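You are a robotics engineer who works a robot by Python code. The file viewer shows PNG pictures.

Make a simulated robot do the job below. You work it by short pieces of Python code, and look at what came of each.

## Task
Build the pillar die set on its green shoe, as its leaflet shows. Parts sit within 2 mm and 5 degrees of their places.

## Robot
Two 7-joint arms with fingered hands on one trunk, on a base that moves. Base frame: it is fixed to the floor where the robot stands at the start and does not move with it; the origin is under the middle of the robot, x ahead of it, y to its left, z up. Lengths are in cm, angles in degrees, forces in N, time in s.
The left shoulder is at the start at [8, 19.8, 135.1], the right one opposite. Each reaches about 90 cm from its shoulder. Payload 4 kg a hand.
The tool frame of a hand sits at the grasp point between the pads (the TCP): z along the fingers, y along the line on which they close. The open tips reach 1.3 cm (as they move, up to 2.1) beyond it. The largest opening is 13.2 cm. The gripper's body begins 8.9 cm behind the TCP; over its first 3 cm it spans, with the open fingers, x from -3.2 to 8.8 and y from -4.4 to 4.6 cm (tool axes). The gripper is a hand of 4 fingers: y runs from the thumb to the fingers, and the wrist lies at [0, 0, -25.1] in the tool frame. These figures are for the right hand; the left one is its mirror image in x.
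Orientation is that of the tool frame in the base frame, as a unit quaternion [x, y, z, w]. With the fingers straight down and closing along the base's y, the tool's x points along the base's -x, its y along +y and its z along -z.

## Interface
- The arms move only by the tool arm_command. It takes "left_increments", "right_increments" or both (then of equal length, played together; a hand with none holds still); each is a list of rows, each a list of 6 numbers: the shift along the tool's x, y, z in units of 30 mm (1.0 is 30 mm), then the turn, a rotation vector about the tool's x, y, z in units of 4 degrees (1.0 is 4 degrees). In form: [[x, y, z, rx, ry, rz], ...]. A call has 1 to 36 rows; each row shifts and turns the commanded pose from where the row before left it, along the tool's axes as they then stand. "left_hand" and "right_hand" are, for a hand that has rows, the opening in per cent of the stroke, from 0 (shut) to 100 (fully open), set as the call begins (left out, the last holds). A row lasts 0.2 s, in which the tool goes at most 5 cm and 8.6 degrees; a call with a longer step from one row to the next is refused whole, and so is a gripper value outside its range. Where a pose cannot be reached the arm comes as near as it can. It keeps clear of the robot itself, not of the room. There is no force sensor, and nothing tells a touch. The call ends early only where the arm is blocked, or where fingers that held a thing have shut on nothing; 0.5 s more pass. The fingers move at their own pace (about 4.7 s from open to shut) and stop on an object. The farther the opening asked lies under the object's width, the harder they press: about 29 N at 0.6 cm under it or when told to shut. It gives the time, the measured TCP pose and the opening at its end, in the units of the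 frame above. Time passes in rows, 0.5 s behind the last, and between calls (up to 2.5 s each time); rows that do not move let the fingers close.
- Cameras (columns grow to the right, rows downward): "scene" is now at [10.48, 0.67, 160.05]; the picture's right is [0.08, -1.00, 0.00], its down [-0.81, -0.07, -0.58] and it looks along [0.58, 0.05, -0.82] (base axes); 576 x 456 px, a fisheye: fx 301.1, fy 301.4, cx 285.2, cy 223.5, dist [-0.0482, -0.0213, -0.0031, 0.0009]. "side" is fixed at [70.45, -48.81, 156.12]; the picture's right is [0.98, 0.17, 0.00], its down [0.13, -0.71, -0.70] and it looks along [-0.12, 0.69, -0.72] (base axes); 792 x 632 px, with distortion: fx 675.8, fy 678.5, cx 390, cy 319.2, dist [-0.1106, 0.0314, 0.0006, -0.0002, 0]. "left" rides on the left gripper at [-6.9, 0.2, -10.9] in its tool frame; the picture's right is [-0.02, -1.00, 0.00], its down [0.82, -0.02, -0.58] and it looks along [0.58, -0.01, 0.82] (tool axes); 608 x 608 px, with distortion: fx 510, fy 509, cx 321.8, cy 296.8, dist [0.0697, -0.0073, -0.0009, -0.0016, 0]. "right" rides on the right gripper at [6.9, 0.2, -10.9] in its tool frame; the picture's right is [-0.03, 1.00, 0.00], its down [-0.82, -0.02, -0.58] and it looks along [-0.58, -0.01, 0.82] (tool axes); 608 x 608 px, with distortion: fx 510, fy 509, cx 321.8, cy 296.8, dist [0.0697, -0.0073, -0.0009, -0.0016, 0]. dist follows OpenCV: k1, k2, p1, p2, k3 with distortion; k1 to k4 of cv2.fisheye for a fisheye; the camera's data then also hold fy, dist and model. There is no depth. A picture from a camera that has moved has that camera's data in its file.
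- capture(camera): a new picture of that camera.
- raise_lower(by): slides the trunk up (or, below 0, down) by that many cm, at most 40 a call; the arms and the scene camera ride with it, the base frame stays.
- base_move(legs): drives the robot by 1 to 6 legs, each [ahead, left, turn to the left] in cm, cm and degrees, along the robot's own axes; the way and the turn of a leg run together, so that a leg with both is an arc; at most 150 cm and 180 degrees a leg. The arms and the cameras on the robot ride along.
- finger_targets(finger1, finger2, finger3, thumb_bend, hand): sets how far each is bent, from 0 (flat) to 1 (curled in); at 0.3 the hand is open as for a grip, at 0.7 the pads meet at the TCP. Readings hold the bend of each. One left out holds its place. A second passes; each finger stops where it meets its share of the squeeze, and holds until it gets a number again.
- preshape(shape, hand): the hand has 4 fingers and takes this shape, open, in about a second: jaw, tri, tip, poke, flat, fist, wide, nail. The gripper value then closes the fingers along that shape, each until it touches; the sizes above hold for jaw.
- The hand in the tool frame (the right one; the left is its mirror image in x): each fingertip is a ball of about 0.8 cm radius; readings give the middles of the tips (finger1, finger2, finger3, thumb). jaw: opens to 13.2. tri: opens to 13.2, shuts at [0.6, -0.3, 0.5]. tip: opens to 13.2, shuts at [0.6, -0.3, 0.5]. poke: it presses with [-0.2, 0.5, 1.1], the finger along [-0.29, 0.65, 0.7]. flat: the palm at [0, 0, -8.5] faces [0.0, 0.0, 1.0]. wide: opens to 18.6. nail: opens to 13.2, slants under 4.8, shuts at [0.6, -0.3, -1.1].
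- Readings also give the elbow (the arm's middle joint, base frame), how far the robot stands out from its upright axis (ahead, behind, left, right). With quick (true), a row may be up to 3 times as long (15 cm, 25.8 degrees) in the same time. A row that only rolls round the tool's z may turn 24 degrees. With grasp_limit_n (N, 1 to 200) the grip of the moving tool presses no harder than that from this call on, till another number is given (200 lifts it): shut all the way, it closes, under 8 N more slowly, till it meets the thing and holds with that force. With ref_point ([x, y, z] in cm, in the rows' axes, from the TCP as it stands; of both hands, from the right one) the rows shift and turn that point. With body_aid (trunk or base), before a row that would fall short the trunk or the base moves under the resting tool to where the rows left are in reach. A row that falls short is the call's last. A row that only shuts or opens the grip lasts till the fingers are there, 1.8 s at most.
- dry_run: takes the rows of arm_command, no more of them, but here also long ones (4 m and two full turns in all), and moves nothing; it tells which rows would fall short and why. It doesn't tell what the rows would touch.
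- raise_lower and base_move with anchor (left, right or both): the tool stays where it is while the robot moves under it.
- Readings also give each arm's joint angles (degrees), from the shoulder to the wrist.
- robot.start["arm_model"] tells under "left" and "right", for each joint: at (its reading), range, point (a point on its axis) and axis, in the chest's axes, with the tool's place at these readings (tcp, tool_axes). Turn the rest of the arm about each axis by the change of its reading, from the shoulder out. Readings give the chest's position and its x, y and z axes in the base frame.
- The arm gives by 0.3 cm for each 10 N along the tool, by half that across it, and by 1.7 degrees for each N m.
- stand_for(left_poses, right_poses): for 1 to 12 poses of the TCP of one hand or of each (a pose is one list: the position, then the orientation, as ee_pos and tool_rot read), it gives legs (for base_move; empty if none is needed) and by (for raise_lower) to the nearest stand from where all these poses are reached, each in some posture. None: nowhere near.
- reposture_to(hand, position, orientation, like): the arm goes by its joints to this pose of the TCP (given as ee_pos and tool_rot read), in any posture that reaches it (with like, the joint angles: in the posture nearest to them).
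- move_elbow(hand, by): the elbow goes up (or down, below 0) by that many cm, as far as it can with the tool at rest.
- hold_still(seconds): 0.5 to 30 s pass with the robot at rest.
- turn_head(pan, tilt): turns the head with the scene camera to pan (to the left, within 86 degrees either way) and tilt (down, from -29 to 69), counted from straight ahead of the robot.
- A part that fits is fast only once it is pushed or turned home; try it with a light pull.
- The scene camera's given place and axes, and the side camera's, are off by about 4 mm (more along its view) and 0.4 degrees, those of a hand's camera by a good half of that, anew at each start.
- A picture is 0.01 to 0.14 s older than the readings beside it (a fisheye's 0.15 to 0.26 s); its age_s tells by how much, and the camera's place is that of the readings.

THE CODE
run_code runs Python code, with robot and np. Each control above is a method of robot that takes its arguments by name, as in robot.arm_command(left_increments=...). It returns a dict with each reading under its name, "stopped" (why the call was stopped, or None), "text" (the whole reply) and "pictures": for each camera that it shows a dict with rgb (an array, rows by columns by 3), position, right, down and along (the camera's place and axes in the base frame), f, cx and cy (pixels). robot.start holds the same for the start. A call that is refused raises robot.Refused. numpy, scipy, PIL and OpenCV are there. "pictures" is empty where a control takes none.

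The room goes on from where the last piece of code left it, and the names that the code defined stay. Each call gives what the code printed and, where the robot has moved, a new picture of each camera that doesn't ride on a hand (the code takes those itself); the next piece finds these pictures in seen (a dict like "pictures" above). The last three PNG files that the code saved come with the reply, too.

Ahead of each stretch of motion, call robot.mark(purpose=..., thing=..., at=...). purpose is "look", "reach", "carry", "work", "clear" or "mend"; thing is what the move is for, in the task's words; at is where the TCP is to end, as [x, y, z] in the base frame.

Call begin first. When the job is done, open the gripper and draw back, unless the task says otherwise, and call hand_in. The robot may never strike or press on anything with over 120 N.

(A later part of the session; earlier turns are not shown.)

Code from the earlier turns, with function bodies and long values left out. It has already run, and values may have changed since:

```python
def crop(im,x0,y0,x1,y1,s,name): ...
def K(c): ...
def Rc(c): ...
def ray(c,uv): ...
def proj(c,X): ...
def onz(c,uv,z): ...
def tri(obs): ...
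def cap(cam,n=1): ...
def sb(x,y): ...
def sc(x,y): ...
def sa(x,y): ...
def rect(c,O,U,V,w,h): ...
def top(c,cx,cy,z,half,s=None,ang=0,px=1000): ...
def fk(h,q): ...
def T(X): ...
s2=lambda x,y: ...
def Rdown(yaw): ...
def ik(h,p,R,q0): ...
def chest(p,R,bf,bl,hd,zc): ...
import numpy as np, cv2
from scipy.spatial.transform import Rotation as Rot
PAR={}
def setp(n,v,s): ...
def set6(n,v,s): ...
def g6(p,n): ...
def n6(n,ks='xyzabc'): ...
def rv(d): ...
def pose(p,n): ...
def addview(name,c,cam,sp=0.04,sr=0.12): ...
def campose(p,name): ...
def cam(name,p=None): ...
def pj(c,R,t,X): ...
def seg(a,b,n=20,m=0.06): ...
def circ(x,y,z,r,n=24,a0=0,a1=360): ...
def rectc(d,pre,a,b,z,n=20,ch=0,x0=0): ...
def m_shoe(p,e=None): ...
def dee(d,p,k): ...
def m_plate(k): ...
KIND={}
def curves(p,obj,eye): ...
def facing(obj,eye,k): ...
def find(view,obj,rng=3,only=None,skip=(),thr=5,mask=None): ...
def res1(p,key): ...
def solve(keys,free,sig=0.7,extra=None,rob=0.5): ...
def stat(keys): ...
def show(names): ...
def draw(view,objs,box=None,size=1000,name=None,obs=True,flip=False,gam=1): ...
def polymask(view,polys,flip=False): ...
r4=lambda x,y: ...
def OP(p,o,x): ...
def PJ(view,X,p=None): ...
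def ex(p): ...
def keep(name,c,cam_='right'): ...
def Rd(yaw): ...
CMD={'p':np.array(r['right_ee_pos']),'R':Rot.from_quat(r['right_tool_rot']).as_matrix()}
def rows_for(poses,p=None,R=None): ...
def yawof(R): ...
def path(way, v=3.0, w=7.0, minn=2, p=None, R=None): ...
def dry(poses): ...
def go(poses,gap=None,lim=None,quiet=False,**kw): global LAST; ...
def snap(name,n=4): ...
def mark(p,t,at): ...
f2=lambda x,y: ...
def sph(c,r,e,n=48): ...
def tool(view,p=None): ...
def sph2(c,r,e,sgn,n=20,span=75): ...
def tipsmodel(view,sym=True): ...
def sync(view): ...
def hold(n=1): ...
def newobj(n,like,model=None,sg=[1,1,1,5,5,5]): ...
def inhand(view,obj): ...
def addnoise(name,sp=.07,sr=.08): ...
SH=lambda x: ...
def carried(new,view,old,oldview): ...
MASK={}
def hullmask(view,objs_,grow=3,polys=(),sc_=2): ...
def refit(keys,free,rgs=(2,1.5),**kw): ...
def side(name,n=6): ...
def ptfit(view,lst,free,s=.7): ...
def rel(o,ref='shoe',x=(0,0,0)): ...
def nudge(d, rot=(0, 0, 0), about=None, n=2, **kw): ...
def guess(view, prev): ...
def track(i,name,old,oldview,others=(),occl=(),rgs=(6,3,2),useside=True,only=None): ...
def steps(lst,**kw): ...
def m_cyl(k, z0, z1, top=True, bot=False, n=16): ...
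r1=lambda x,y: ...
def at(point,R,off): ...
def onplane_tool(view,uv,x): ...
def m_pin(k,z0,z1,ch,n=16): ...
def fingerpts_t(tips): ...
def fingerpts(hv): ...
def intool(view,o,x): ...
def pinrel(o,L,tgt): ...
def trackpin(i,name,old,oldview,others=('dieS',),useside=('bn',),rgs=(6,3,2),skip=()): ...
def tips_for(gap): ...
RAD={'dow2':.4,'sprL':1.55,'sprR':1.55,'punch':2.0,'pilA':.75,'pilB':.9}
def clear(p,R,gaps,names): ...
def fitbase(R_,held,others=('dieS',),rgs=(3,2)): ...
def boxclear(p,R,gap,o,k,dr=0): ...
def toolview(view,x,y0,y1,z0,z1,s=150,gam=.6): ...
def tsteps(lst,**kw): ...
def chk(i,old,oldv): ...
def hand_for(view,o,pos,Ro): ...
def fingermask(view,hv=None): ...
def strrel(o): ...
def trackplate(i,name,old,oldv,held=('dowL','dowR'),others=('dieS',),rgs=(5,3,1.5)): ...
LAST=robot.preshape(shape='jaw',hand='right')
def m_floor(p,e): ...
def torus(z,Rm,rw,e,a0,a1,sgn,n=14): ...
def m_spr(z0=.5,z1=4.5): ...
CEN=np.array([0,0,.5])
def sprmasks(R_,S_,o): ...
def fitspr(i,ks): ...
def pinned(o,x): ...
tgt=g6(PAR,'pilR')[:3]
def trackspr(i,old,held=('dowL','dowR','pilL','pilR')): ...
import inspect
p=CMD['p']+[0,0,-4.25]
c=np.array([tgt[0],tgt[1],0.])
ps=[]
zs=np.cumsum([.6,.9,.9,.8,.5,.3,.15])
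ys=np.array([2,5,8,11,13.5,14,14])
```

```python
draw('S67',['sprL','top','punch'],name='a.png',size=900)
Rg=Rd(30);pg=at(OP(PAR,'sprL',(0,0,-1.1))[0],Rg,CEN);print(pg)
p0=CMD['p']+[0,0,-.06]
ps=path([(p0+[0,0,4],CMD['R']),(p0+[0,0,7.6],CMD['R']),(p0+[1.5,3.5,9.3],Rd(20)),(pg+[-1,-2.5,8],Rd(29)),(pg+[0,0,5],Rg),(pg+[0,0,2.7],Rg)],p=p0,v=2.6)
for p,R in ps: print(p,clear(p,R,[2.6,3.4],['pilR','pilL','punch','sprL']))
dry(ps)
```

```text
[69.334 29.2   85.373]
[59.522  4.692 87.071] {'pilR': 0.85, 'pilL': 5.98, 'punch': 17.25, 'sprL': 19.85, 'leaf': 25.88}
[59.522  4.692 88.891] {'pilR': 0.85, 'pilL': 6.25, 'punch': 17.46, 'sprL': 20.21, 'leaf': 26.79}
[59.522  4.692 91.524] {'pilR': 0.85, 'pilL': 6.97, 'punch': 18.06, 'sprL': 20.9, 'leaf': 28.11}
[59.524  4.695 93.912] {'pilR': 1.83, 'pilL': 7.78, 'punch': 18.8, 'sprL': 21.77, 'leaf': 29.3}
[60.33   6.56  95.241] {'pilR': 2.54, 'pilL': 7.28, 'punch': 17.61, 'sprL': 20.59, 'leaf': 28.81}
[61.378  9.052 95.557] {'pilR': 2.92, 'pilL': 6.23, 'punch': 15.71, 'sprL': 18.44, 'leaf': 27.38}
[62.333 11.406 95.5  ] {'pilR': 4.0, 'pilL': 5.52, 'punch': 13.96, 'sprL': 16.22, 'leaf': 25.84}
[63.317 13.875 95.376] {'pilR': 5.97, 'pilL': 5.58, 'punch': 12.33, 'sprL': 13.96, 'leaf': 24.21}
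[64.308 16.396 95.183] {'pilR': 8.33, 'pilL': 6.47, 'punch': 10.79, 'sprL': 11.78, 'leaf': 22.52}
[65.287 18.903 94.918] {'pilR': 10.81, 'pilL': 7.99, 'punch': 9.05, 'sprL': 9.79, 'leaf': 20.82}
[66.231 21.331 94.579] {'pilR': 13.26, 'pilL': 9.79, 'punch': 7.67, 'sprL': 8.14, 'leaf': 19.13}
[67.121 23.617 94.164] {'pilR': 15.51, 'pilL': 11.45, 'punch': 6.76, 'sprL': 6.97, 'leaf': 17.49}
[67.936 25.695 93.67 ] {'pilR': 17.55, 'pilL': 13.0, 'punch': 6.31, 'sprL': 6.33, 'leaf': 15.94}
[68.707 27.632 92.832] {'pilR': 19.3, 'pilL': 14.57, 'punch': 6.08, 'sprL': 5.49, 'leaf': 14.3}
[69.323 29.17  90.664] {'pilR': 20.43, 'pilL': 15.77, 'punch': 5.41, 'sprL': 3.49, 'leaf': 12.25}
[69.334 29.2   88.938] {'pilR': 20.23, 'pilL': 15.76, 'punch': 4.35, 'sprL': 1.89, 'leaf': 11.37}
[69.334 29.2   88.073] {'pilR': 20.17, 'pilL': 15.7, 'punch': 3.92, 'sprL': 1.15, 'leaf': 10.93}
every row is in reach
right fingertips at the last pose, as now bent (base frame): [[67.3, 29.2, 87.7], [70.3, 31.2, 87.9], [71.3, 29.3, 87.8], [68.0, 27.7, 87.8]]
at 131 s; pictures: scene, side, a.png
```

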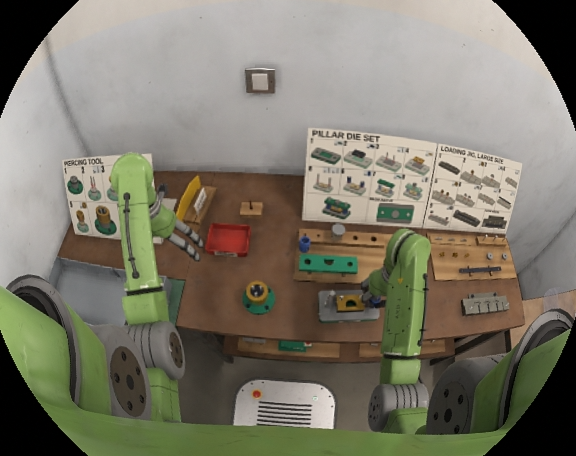

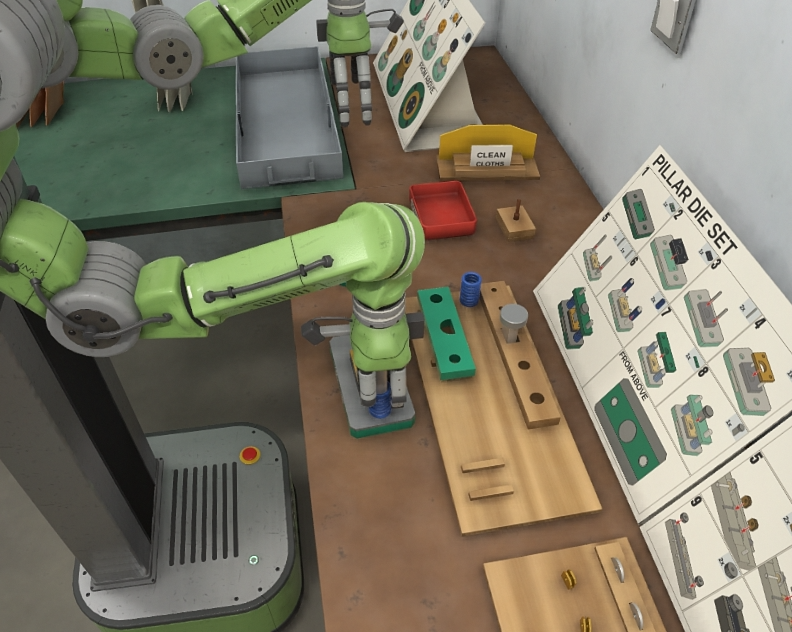

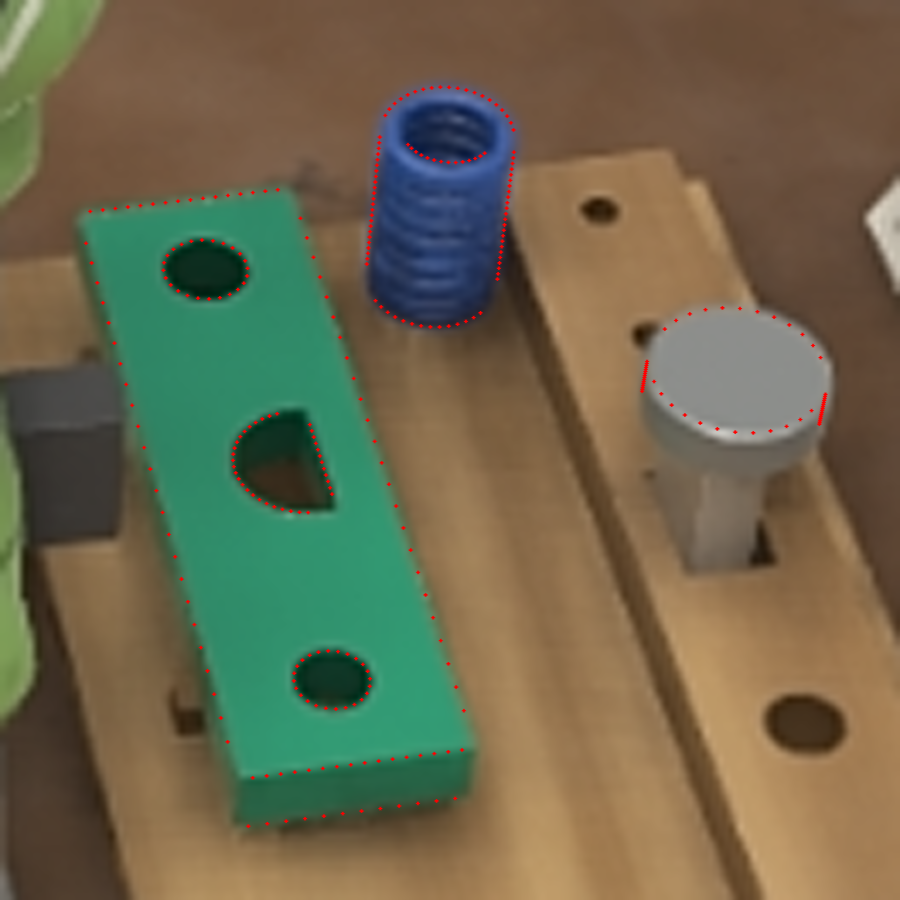

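```python
mark('clear','first spring',CMD['p']+[0,0,7.6])
go(hold(1),gap=2.6)
print(LAST['right_fingertips'])
p0=CMD['p'].copy()
ps=path([(p0+[0,0,4],CMD['R']),(p0+[0,0,7.6],CMD['R']),(p0+[1.5,3.5,9.3],Rd(20)),(pg+[-1,-2.5,8],Rd(29)),(pg+[0,0,5],Rg),(pg+[0,0,2.7],Rg)],v=2.6)
if LAST['right_finger_gap']>2.2:
    mark('reach','second spring',pg)
    go(ps)
    v=snap('R68');v['near']=True;side('S68',10);guess('R68',None)
    draw('R68',['sprL','top','punch'],name='a.png',flip=True,size=900,box=(0,0,608,608))
    draw('S68',['spr67','pilR','pilL','shoe','strS'],name='b.png',size=900)
```

```text
t 132.2 stopped None cmd [59.522  4.692 86.322] 17.86 err [-0.032 -0.022 -0.012] [ 0.161 -0.009  0.089] gap 2.67 q [3.5, -29.5, 52.3, 83.5, 129.5, 135.7, 37.5] chest 135.18
[[1.84, 2.11, 0.48], [-1.8, 2.29, 0.46], [-1.8, -2.13, 0.54], [1.82, -2.1, 0.53]]
t 136.1 stopped None cmd [69.334 29.2   88.073] 30.0 err [-0.094  0.12  -0.073] [0.443 0.119 0.128] gap 2.53 q [-20.1, 22.8, 26.2, 51.6, 136.6, 124.9, 55.9] chest 135.1
R68 mount [  6.813   0.26  -11.023] [ 27.302  28.081 -88.289] vs cmd [  6.858   0.311 -10.937] [ 27.76   27.802 -88.282]
at 136 s; pictures: scene, side, a.png, b.png
```

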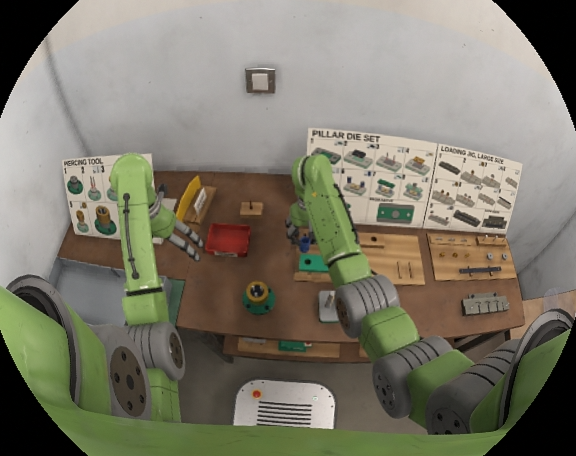

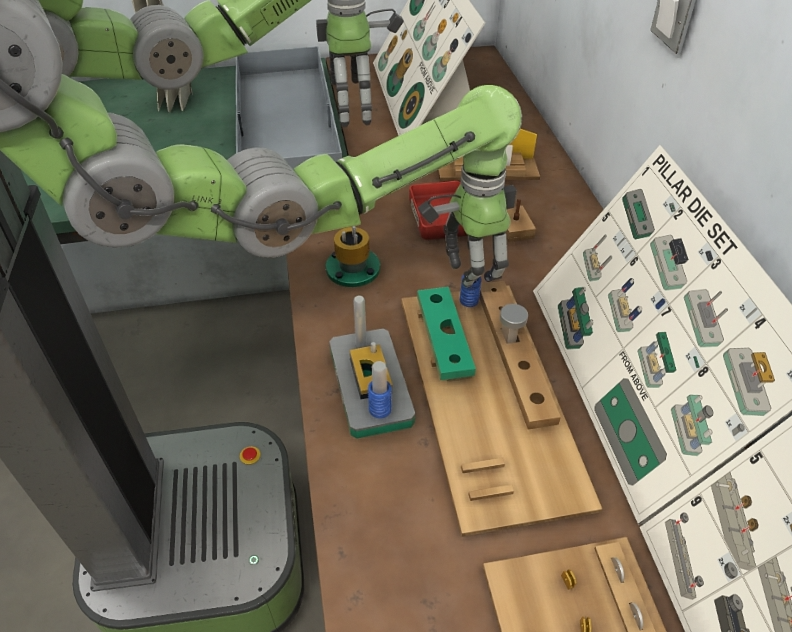

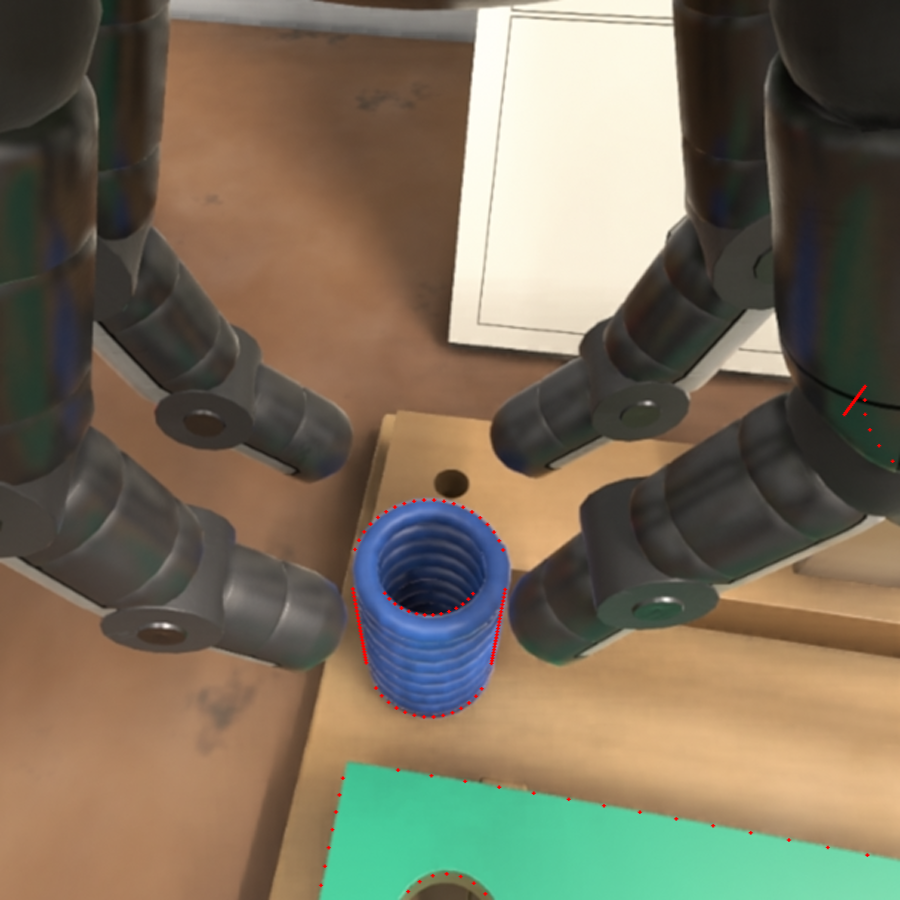

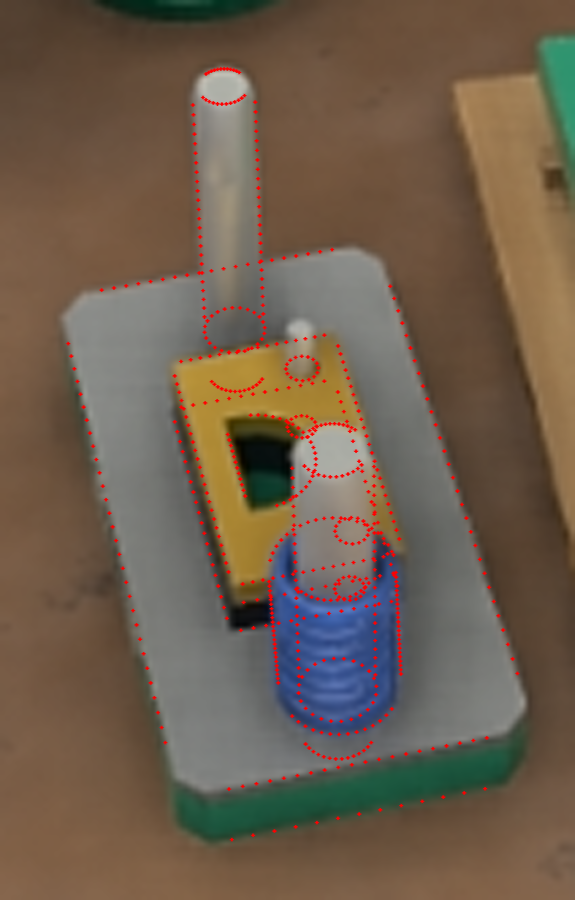

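```python
MASK['R68','sprL']=fingermask('R68');MASK['R68','top']=fingermask('R68')
refit([('R68','sprL'),('R68','top')],n6('vR68'),rgs=(3,2))
print(intool('R68','sprL',[(0,0,0),(0,0,-1.1),(0,0,-5)]),tool('R68')[1]-CMD['p'],LAST['right_fingertips'])
print(np.degrees(Rot.from_matrix(tool('R68')[0]@CMD['R'].T).as_rotvec()))
```

```text
R68/sprL:86,0.32 R68/top:28,0.65
[[ 0.005 -0.154  2.151]
 [ 0.008 -0.161  3.251]
 [ 0.016 -0.187  7.151]] [-0.069  0.121  0.052] [[1.84, 2.11, 0.48], [-1.78, 2.1, 0.61], [-1.77, -2.12, 0.65], [1.82, -2.1, 0.53]]
[0.386 0.087 0.086]
at 136 s; pictures: none, as the robot has not moved
```

```python
sync('R68')
ps=path([(pg+[0,0,1.5],Rg),(pg,Rg)],v=1.0,minn=4)
go(ps,gap=3.2)
go(hold(3),gap=0,lim=6)
print(LAST['right_fingertips'])
v=snap('R69');v['near']=True;side('S69',10);guess('R69',None)
newobj('spr69','sprL')
draw('R69',['spr69','top'],name='a.png',flip=True,size=900,box=(0,0,608,608))
draw('S69',['spr69'],name='b.png',size=600)
```

```text
t 137.6 stopped None cmd [69.334 29.2   85.373] 30.0 err [-0.014 -0.09   0.157] [-0.081 -0.14   0.128] gap 3.11 q [-20.1, 24.0, 22.2, 50.4, 139.5, 119.1, 59.2] chest 135.1
t 139.6 stopped None cmd [69.334 29.2   85.373] 30.0 err [-0.004 -0.09   0.137] [ 0.03  -0.111  0.128] gap 0.67 q [-20.1, 24.0, 22.2, 50.4, 139.5, 119.0, 59.2] chest 135.1
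[[1.91, 1.09, 0.51], [-1.74, 0.68, 0.39], [-1.78, -0.68, 0.4], [1.88, -1.27, 0.51]]
R69 mount [  6.873   0.168 -10.793] [ 27.254  28.125 -88.407] vs cmd [  6.943   0.083 -10.917] [ 27.342  28.193 -88.255]
at 140 s; pictures: scene, side, a.png, b.png
```

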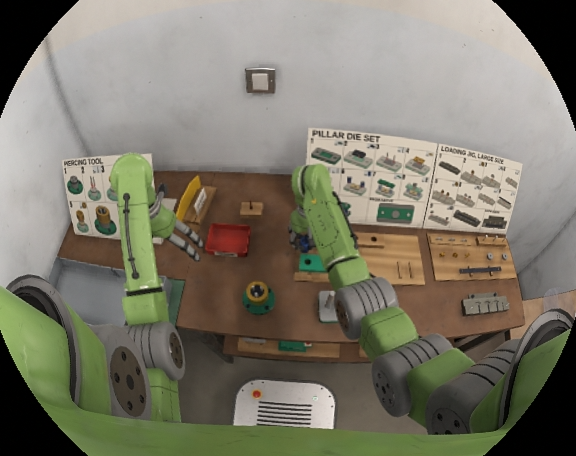

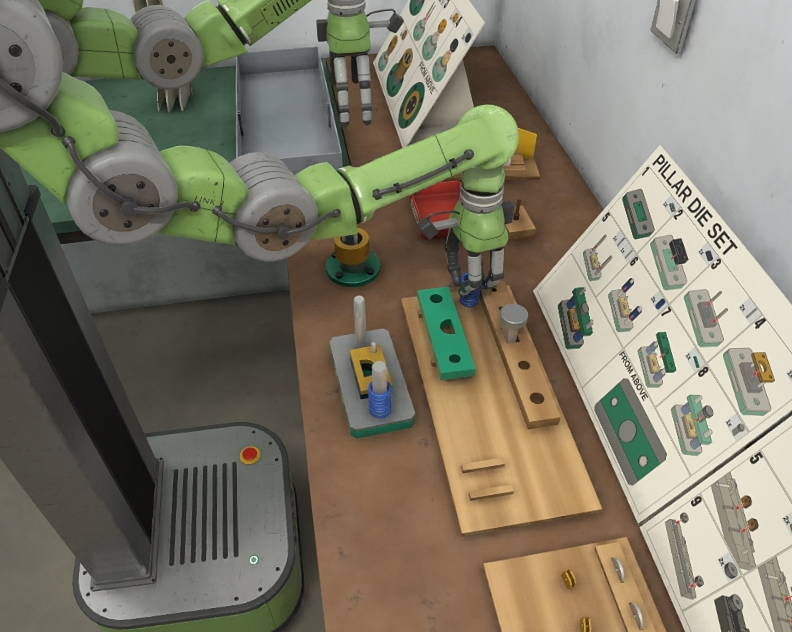

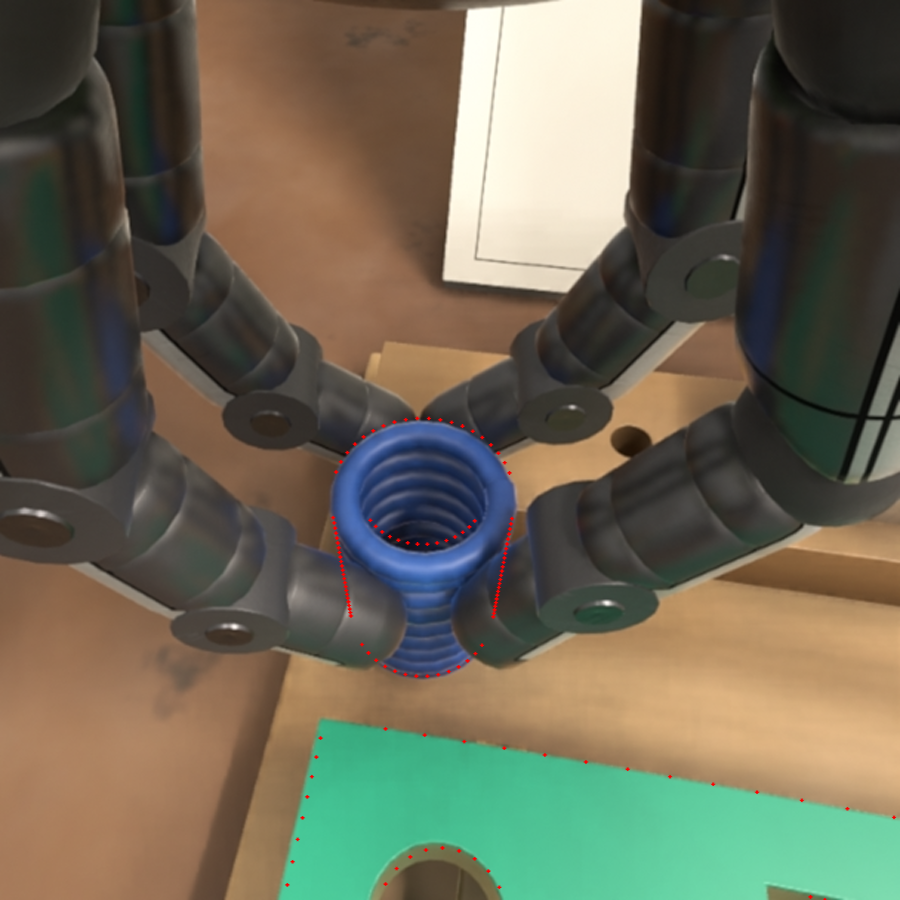

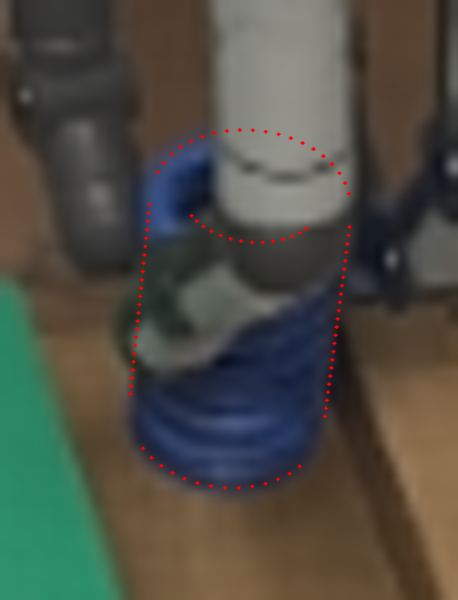

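```python
tgt=g6(PAR,'pilL')[:3]
MASK['R69','top']=fingermask('R69')
refit([('R69','top')],n6('vR69'),rgs=(3,2))
e,rot=fitspr(69,[('R69','top')])
off=intool('R69','spr69',[(0,0,-5)])[0]
ph=at(tgt+[0,0,1.0],Rg,off);p0=CMD['p'].copy();print(off,ph)
d=(ph-p0)*[1,1,0]
ps=path([(p0+[0,0,3],Rg),(p0+d*.12+[0,0,7.5],Rg),(p0+d*.5+[0,0,ph[2]-p0[2]+.7],Rg),(ph-d*.08+[0,0,.7],Rg),(ph,Rg)],v=2.0)
mark('carry','second spring',ph-[0,0,10.2])
go(ps)
print(LAST['right_fingertips'])
e,rot=trackspr(70,69,held=('dowL','dowR','pilL','pilR','spr67'))
draw('R70',['spr70','pilL','shoe','strS'],name='c.png',flip=True,size=1000,box=(0,0,608,608))
```

```text
R69/top:25,0.16
R69/top:27,0.14 R69/spr69:28,0.20 S69/spr69:12,0.11
[ 18.779   5.839 -10.351] [ 0.955  0.3   -0.   ] [[ 0.055  0.069 -0.565]
 [ 0.043 -0.005  4.434]] [ 0.043 -0.108  0.037]
[ 0.043 -0.005  4.434] [54.561 16.164 96.761]
t 142.9 stopped None cmd [54.561 16.164 96.761] 30.0 err [ 0.119 -0.144  0.139] [ 0.03  -0.111  0.128] gap 0.45 q [-19.0, -35.7, 76.2, 77.4, 107.1, 162.3, 25.7] chest 134.99
[[1.91, 1.09, 0.51], [-1.84, 0.66, 0.41], [-1.81, -0.56, 0.51], [1.91, -1.02, 0.53]]
R70 mount [  7.016   0.24  -10.984] [ 27.346  28.166 -88.178] vs cmd [  7.007   0.045 -11.109] [ 27.434  28.234 -88.026]
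R70/shoe:29,0.11 R70/strS:100,0.18
R70/shoe:29,0.12 R70/strS:100,0.18 R70/spr70:37,0.29 S70/spr70:21,0.20
[-0.088 -0.051  1.181] [-0.973  1.18   0.   ] [[ 0.156  0.043 -0.621]
 [ 0.06   0.132  4.377]] [ 0.005 -0.187  0.125]
at 143 s; pictures: scene, side, a.png, b.png, c.png
```

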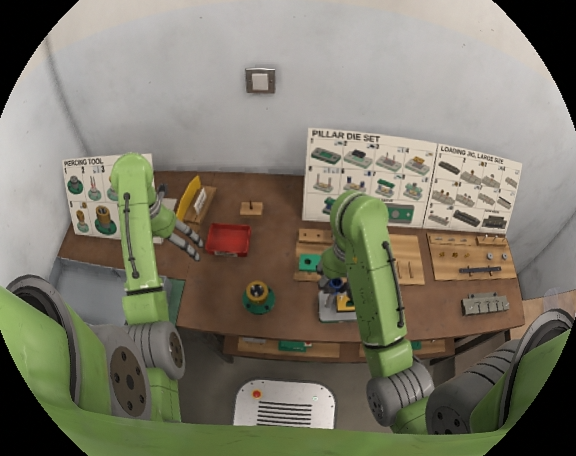

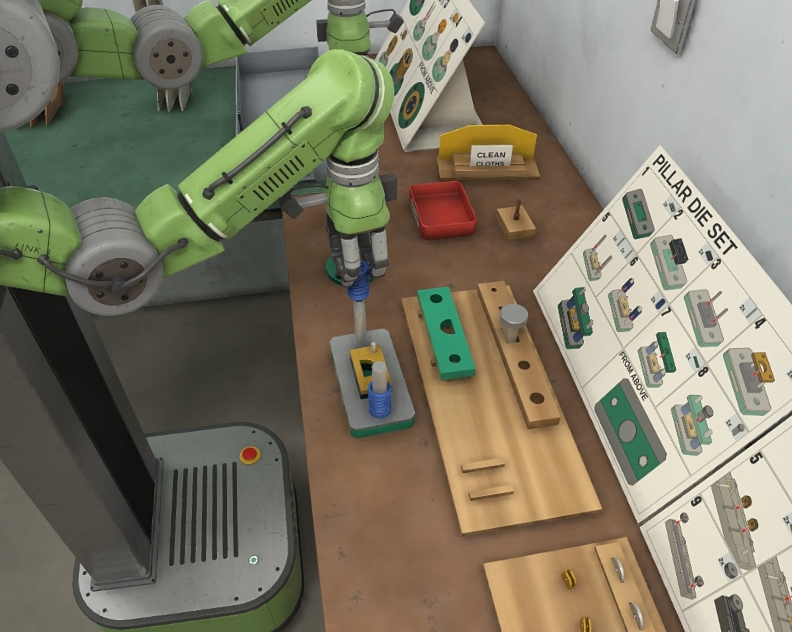

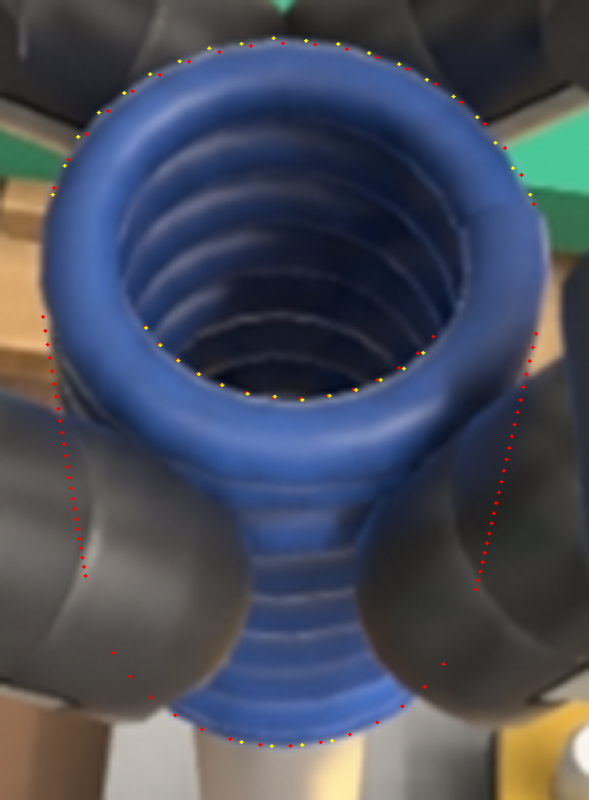

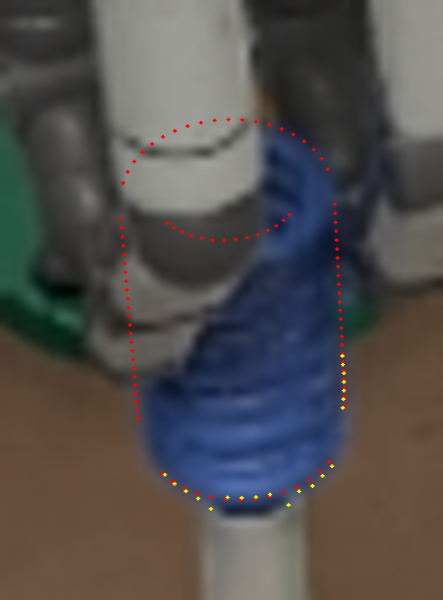

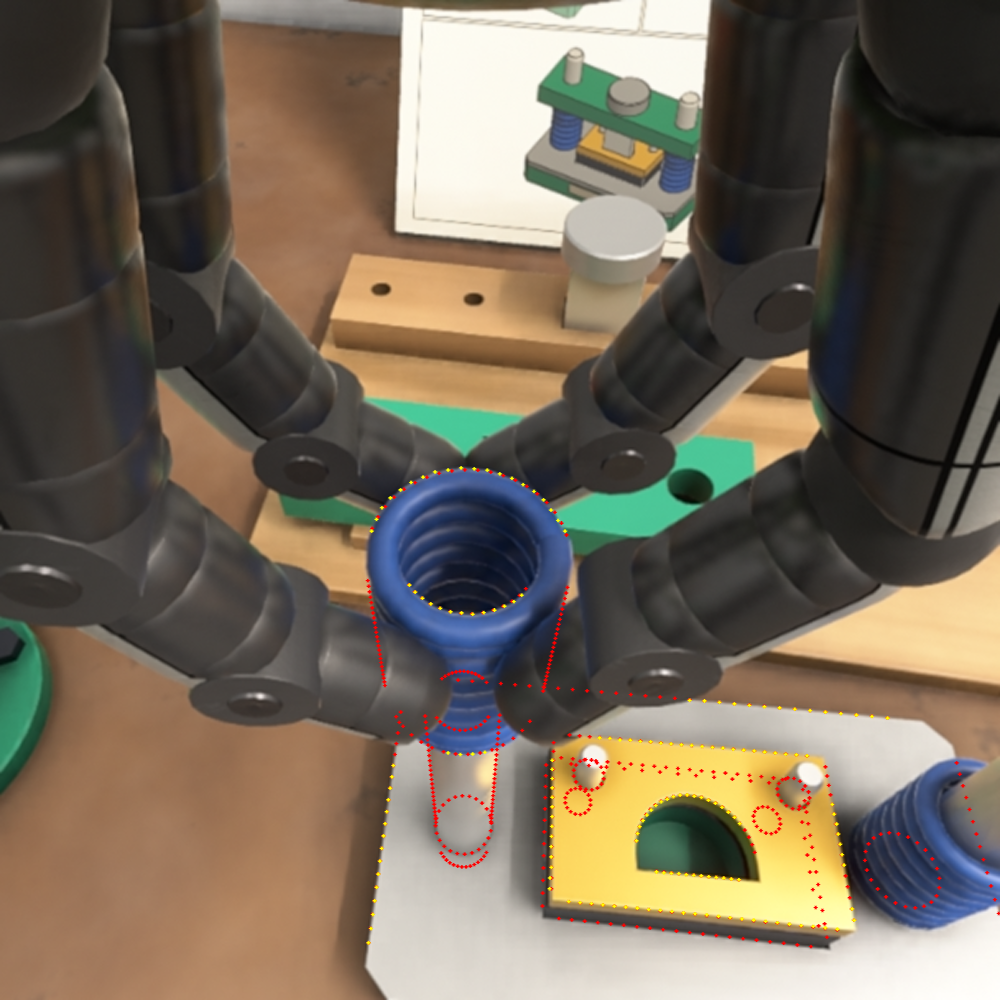

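```python
steps([(.07,.05,-.4),(.03,.02,-.45),(0,0,-.45),(0,0,-.45),(0,0,-.5),(0,0,-.5),(0,0,-.4)])
e,rot=trackspr(71,70,held=('dowL','dowR','pilL','pilR','spr67'))
print(LAST['right_fingertips'])
pe=CMD['p']+[0,0,-9.2-e[2]]
for g in [.6,2.0,2.6,3.0]:
    print(g,clear(pe,CMD['R'],[g],['dowL','pilR','pilL']),boxclear(pe,CMD['R'],g,'strS',KIND['strS']))
```

```text
t 144.7 stopped None cmd [54.624 16.269 93.611] 30.0 err [0.176 0.001 0.029] [-0.111 -0.03   0.128] gap 0.45 q [-19.0, -35.4, 72.4, 75.9, 119.3, 148.5, 37.9] chest 135.21
R71 mount [  6.985   0.086 -10.907] [ 27.438  28.14  -88.285] vs cmd [  6.826   0.005 -10.939] [ 27.353  28.161 -88.133]
R71/shoe:24,0.10 R71/strS:89,0.14
R71/shoe:24,0.08 R71/strS:89,0.15 R71/spr71:38,0.27 S71/spr71:20,0.23
[ 0.085  0.006 -2.079] [-0.884  1.129  0.   ] [[ 0.163  0.043 -0.628]
 [ 0.059  0.123  4.371]] [ 0.083 -0.158  0.008]
[[1.91, 1.09, 0.51], [-1.84, 0.66, 0.41], [-1.81, -0.56, 0.51], [1.91, -1.02, 0.53]]
0.6 {'dowL': 1.18, 'pilR': 6.16, 'pilL': 0.29, 'leaf': 26.13} [3.102 3.429 1.654 1.435]
2.0 {'dowL': 0.78, 'pilR': 5.95, 'pilL': 0.74, 'leaf': 26.02} [3.721 4.06  1.279 1.151]
2.6 {'dowL': 0.6, 'pilR': 5.87, 'pilL': 0.97, 'leaf': 25.97} [3.993 4.335 1.171 1.093]
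3.0 {'dowL': 0.49, 'pilR': 5.81, 'pilL': 1.13, 'leaf': 25.94} [4.176 4.52  1.121 1.078]
at 145 s; pictures: scene, side, a.png, b.png
```

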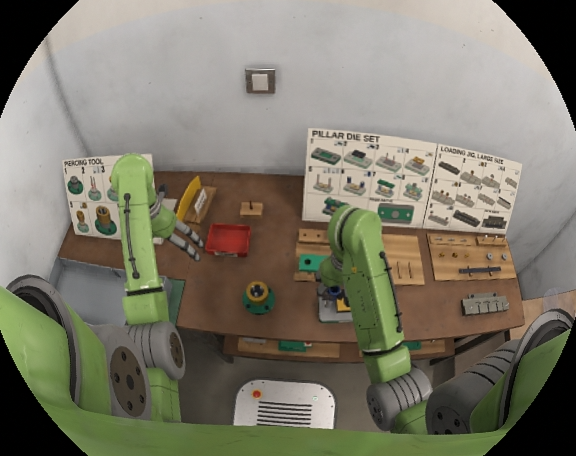

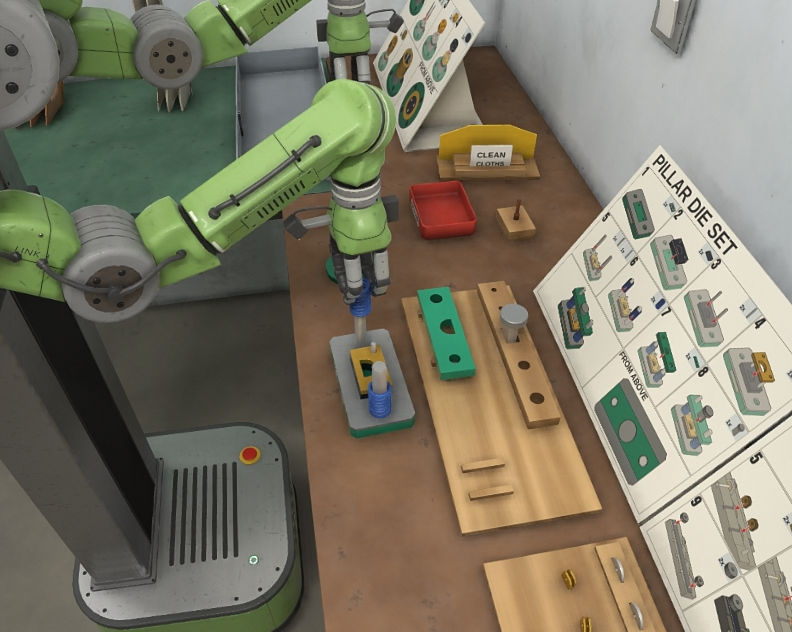

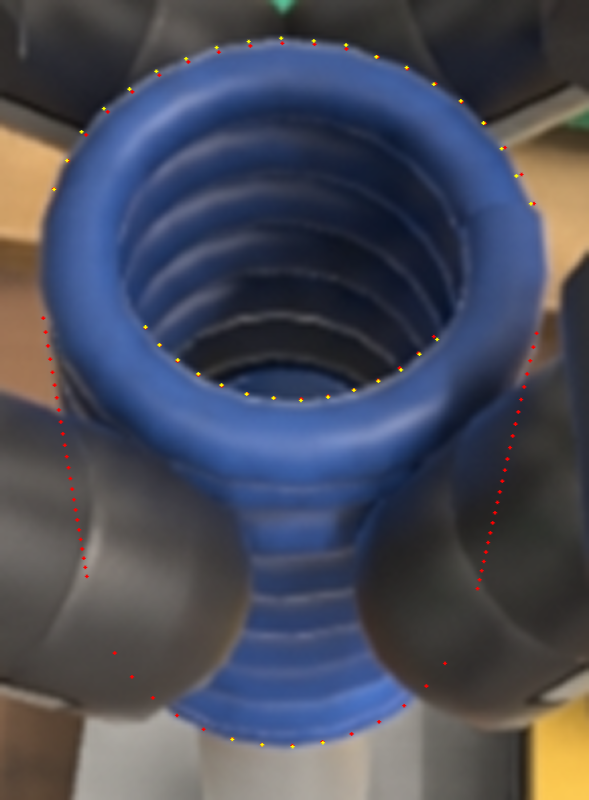

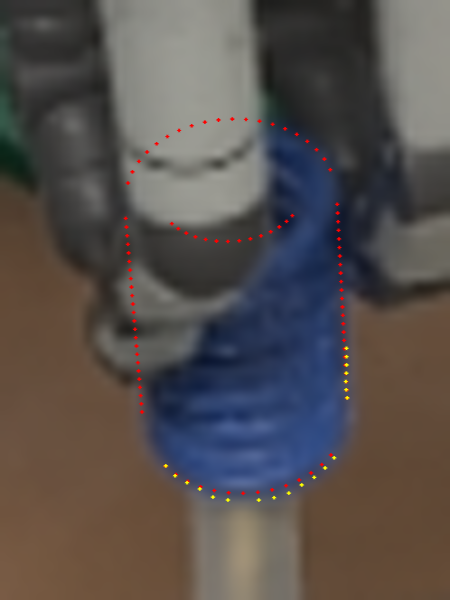

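```python
steps([(-.02,0,-.7),(-.02,0,-1.1),(0,0,-1.3),(0,0,-1.3),(0,0,-1.2),(0,0,-.8),(0,0,-.45),(0,0,-.2)])
e,rot=trackspr(72,71,held=('dowL','dowR','pilL','pilR','spr67'))
print(LAST['right_fingertips'])
```

```text
t 146.7 stopped None cmd [54.587 16.253 86.561] 30.0 err [ 0.033 -0.073  0.099] [ 0.03  -0.111  0.128] gap 0.45 q [-19.1, -29.3, 55.1, 79.9, 130.3, 133.9, 49.0] chest 135.22
R72 mount [  6.847   0.234 -10.823] [ 27.234  28.067 -88.292] vs cmd [  6.876   0.145 -10.909] [ 27.322  28.136 -88.14 ]
R72/shoe:27,0.08 R72/strS:40,0.29
R72/shoe:27,0.06 R72/strS:40,0.29 R72/spr72:30,0.20 S72/spr72:12,0.20
[ 0.026  0.055 -9.102] [-1.082  0.953  0.   ] [[ 0.159  0.041 -0.631]
 [ 0.069  0.143  4.367]] [ 0.063 -0.13   0.031]
[[1.91, 1.09, 0.51], [-1.84, 0.66, 0.41], [-1.81, -0.56, 0.51], [1.91, -1.02, 0.53]]
at 147 s; pictures: scene, side, a.png, b.png
```

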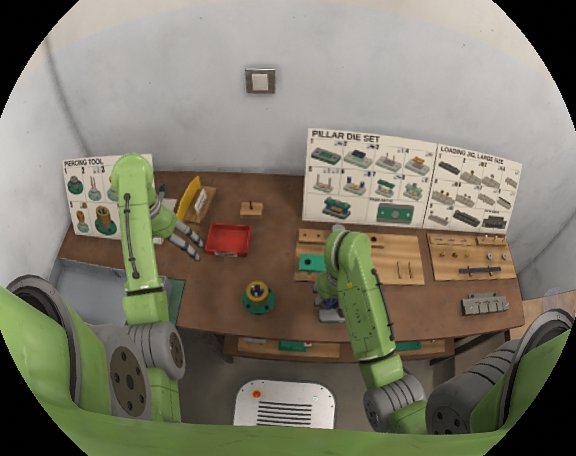

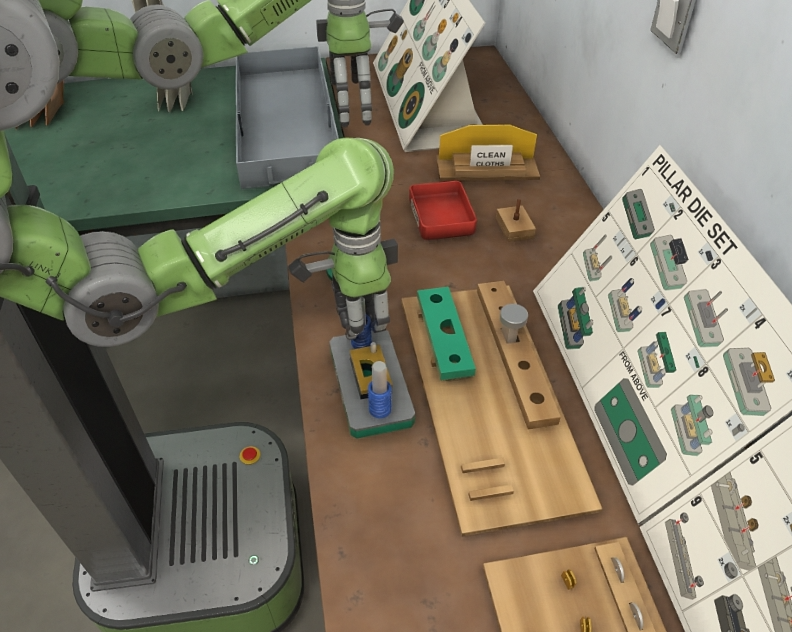

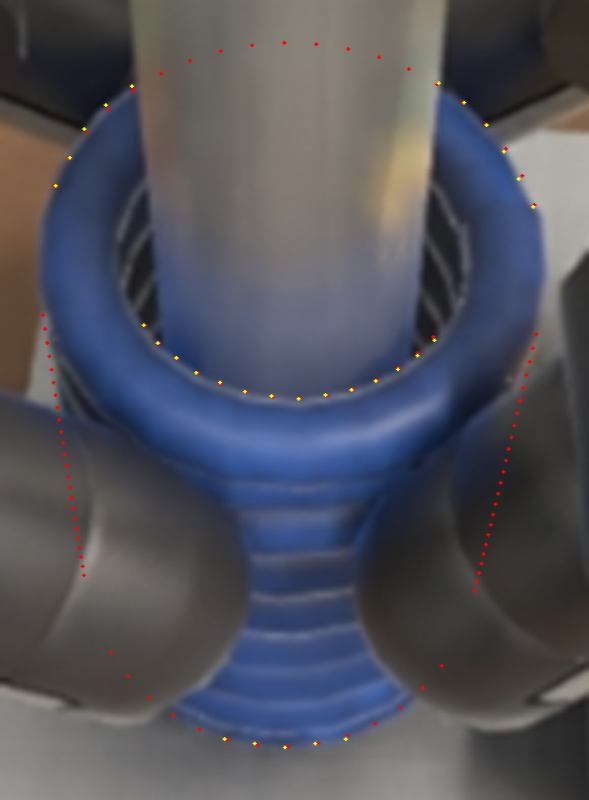

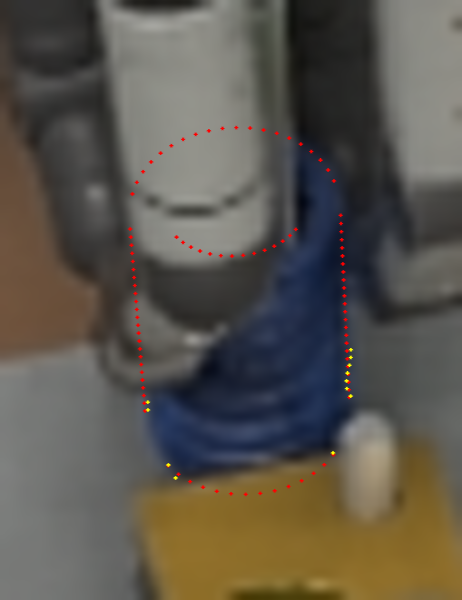

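```python
print(g6(PAR,'top'),{k:round(v,3) for k,v in PAR.items() if k.startswith('t.') or k.startswith('P.')},g6(PAR,'punch'))
Rg=Rd(PAR['top.c']-90);pg=at(OP(PAR,'top',(0,.6,-.8))[0],Rg,CEN);print(pg,yawof(Rg))
p0=CMD['p'].copy()
for g in [2.6,3.5,4.5,5.5,6.6]: print(g,clear(p0,CMD['R'],[g],['dowL','pilR','pilL']),clear(pg,Rg,[g],['punch','pilL']))
ps=path([(p0+[0,0,4],CMD['R']),(p0+[0,0,7.4],Rd(33)),(p0+[2.5,.8,8.6],Rd(50)),(pg+[-3,-1,10.5],Rd(88)),(pg+[0,0,6.5],Rd(108)),(pg+[0,0,3],Rg)],v=2.6)
for p,R in ps: print(p,round(yawof(R),1),clear(p,R,[2.6,4.5,6.6],['pilR','pilL','punch']))
dry(ps)
Rp=Rd(PAR['shoe.c']-90);pp=at(SH((0,.6,9.2+1+.8)),Rp,CEN);print(pp)
ps2=[(pg,Rg),(pg+[0,0,11],Rg),(pg+[-3,-3,12],Rd(30)),(pp+[0,0,1],Rd(-30)),(pp,Rp),(pp-[0,0,5.2],Rp)]
dry(ps+ps2)
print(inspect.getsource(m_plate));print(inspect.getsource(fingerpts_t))
```

```text
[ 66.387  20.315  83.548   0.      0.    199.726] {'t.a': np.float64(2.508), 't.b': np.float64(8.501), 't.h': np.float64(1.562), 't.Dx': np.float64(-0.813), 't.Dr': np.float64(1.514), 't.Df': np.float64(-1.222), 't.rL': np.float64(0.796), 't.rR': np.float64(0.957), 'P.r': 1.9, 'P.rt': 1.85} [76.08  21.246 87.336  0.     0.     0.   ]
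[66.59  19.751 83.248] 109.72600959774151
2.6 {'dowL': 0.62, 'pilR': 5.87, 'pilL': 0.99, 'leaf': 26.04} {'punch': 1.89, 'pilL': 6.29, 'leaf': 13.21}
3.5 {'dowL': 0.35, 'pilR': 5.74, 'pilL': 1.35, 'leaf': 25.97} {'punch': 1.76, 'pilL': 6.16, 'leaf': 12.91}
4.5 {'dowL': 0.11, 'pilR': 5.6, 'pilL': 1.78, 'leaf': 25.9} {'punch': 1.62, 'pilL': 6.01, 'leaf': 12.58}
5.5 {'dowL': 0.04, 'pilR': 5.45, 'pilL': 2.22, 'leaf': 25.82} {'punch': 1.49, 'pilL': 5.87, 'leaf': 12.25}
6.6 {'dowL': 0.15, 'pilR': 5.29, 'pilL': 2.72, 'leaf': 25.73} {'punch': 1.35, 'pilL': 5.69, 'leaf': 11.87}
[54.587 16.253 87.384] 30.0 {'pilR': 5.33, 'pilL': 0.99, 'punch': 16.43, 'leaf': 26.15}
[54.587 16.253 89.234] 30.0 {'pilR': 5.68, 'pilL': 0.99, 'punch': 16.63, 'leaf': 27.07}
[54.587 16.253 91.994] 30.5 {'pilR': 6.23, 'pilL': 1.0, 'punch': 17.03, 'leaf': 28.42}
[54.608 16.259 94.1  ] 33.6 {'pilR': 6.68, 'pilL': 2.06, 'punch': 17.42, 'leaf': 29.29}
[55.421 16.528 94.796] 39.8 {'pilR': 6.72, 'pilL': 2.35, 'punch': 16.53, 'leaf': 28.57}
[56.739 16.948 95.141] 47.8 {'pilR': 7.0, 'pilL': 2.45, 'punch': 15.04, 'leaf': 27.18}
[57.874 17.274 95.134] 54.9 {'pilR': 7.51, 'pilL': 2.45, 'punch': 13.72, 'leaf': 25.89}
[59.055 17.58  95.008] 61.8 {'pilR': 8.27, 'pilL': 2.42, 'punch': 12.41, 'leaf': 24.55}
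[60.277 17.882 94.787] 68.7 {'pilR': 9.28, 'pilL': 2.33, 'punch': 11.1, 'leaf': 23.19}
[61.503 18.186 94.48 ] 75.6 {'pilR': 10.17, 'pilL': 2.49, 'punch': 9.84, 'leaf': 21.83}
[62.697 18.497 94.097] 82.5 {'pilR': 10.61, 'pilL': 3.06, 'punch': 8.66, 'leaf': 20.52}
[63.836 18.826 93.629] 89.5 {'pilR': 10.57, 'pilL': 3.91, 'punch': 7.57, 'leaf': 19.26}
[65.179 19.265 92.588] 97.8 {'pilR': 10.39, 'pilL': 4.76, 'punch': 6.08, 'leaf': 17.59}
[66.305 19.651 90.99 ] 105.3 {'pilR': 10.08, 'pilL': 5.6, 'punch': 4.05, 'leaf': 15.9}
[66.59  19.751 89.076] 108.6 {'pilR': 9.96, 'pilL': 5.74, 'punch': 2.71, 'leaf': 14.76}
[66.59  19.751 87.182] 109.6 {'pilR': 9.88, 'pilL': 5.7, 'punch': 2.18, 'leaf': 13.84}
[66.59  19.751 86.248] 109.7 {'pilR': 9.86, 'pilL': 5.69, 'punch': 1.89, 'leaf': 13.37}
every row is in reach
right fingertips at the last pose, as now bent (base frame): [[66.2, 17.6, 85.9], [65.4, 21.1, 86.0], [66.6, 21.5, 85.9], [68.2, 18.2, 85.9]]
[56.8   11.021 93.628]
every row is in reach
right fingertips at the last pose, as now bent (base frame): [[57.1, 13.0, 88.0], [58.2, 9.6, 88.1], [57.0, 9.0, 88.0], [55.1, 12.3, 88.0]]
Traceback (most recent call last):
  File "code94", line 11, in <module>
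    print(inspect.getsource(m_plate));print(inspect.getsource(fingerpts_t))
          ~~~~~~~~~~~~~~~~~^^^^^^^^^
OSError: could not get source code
at 147 s; pictures: scene, side
```

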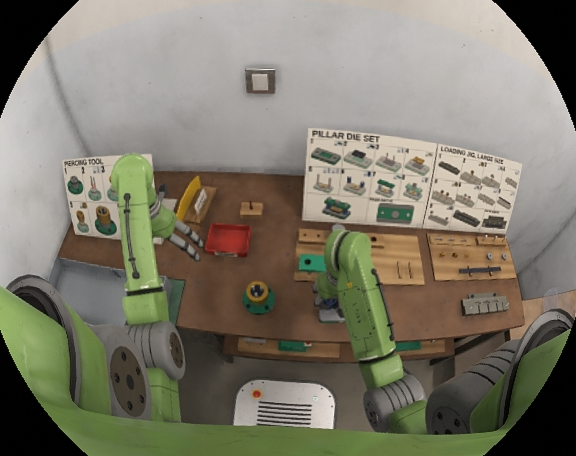

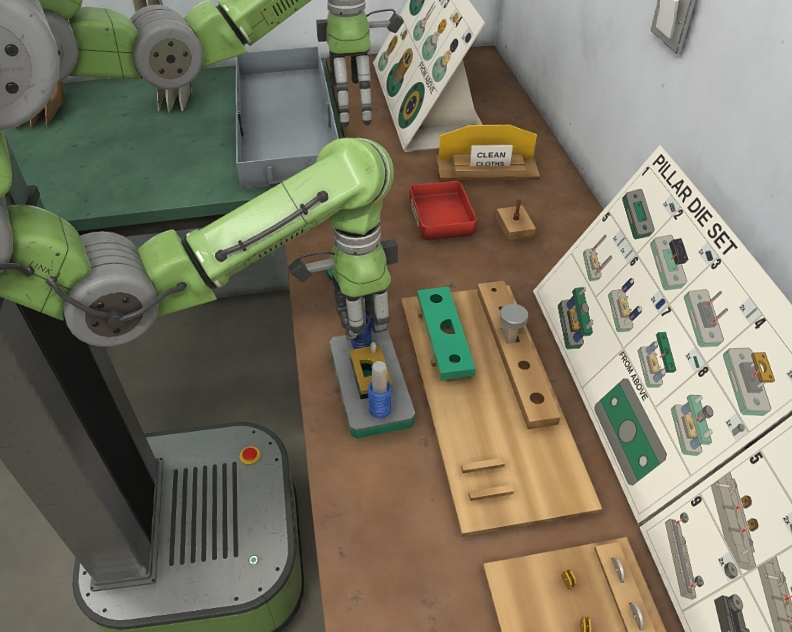

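```python
mark('clear','second spring',CMD['p']+[0,0,7.4])
go([(CMD['p']-[0,0,.06],CMD['R'])]+[(CMD['p']-[0,0,.06],CMD['R'])]*2,gap=2.6)
print(LAST['right_fingertips'])
p0=CMD['p'].copy()
ps=path([(p0+[0,0,4],CMD['R']),(p0+[0,0,7.4],Rd(33)),(p0+[2.5,.8,8.6],Rd(50)),(pg+[-3,-1,10.5],Rd(88)),(pg+[-.15,-.05,6.5],Rd(108)),(pg+[0,0,3],Rg)],v=2.6)
if LAST['right_finger_gap']>2.2:
    mark('reach','top plate',pg)
    go(ps,gap=6.3)
    v=snap('R73');v['near']=True;side('S73',10);guess('R73',None)
    draw('R73',['top','punch'],name='a.png',flip=True,size=1000,box=(0,0,608,608))
    draw('S73',['spr67','spr72','pilR','pilL','shoe'],name='b.png',size=900)
```

```text
t 148.0 stopped None cmd [54.587 16.253 86.501] 30.0 err [ 0.003 -0.063  0.119] [ 0.03  -0.111  0.128] gap 2.52 q [-19.1, -29.3, 55.1, 79.9, 130.3, 133.8, 49.1] chest 135.22
[[1.87, 2.12, 0.55], [-1.84, 2.06, 0.42], [-1.8, -2.17, 0.54], [1.9, -2.08, 0.62]]
t 152.0 stopped None cmd [66.59  19.751 86.248] 109.73 err [ 0.    -0.071  0.242] [-0.215  0.292  0.065] gap 6.25 q [-12.9, -6.4, 60.1, 43.0, 139.3, 119.5, -27.9] chest 135.45
R73 mount [  7.034   0.273 -10.886] [ 27.305  28.118 -88.23 ] vs cmd [  7.081   0.223 -11.142] [ 27.502  27.758 -88.293]
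at 152 s; pictures: scene, side, a.png, b.png
```

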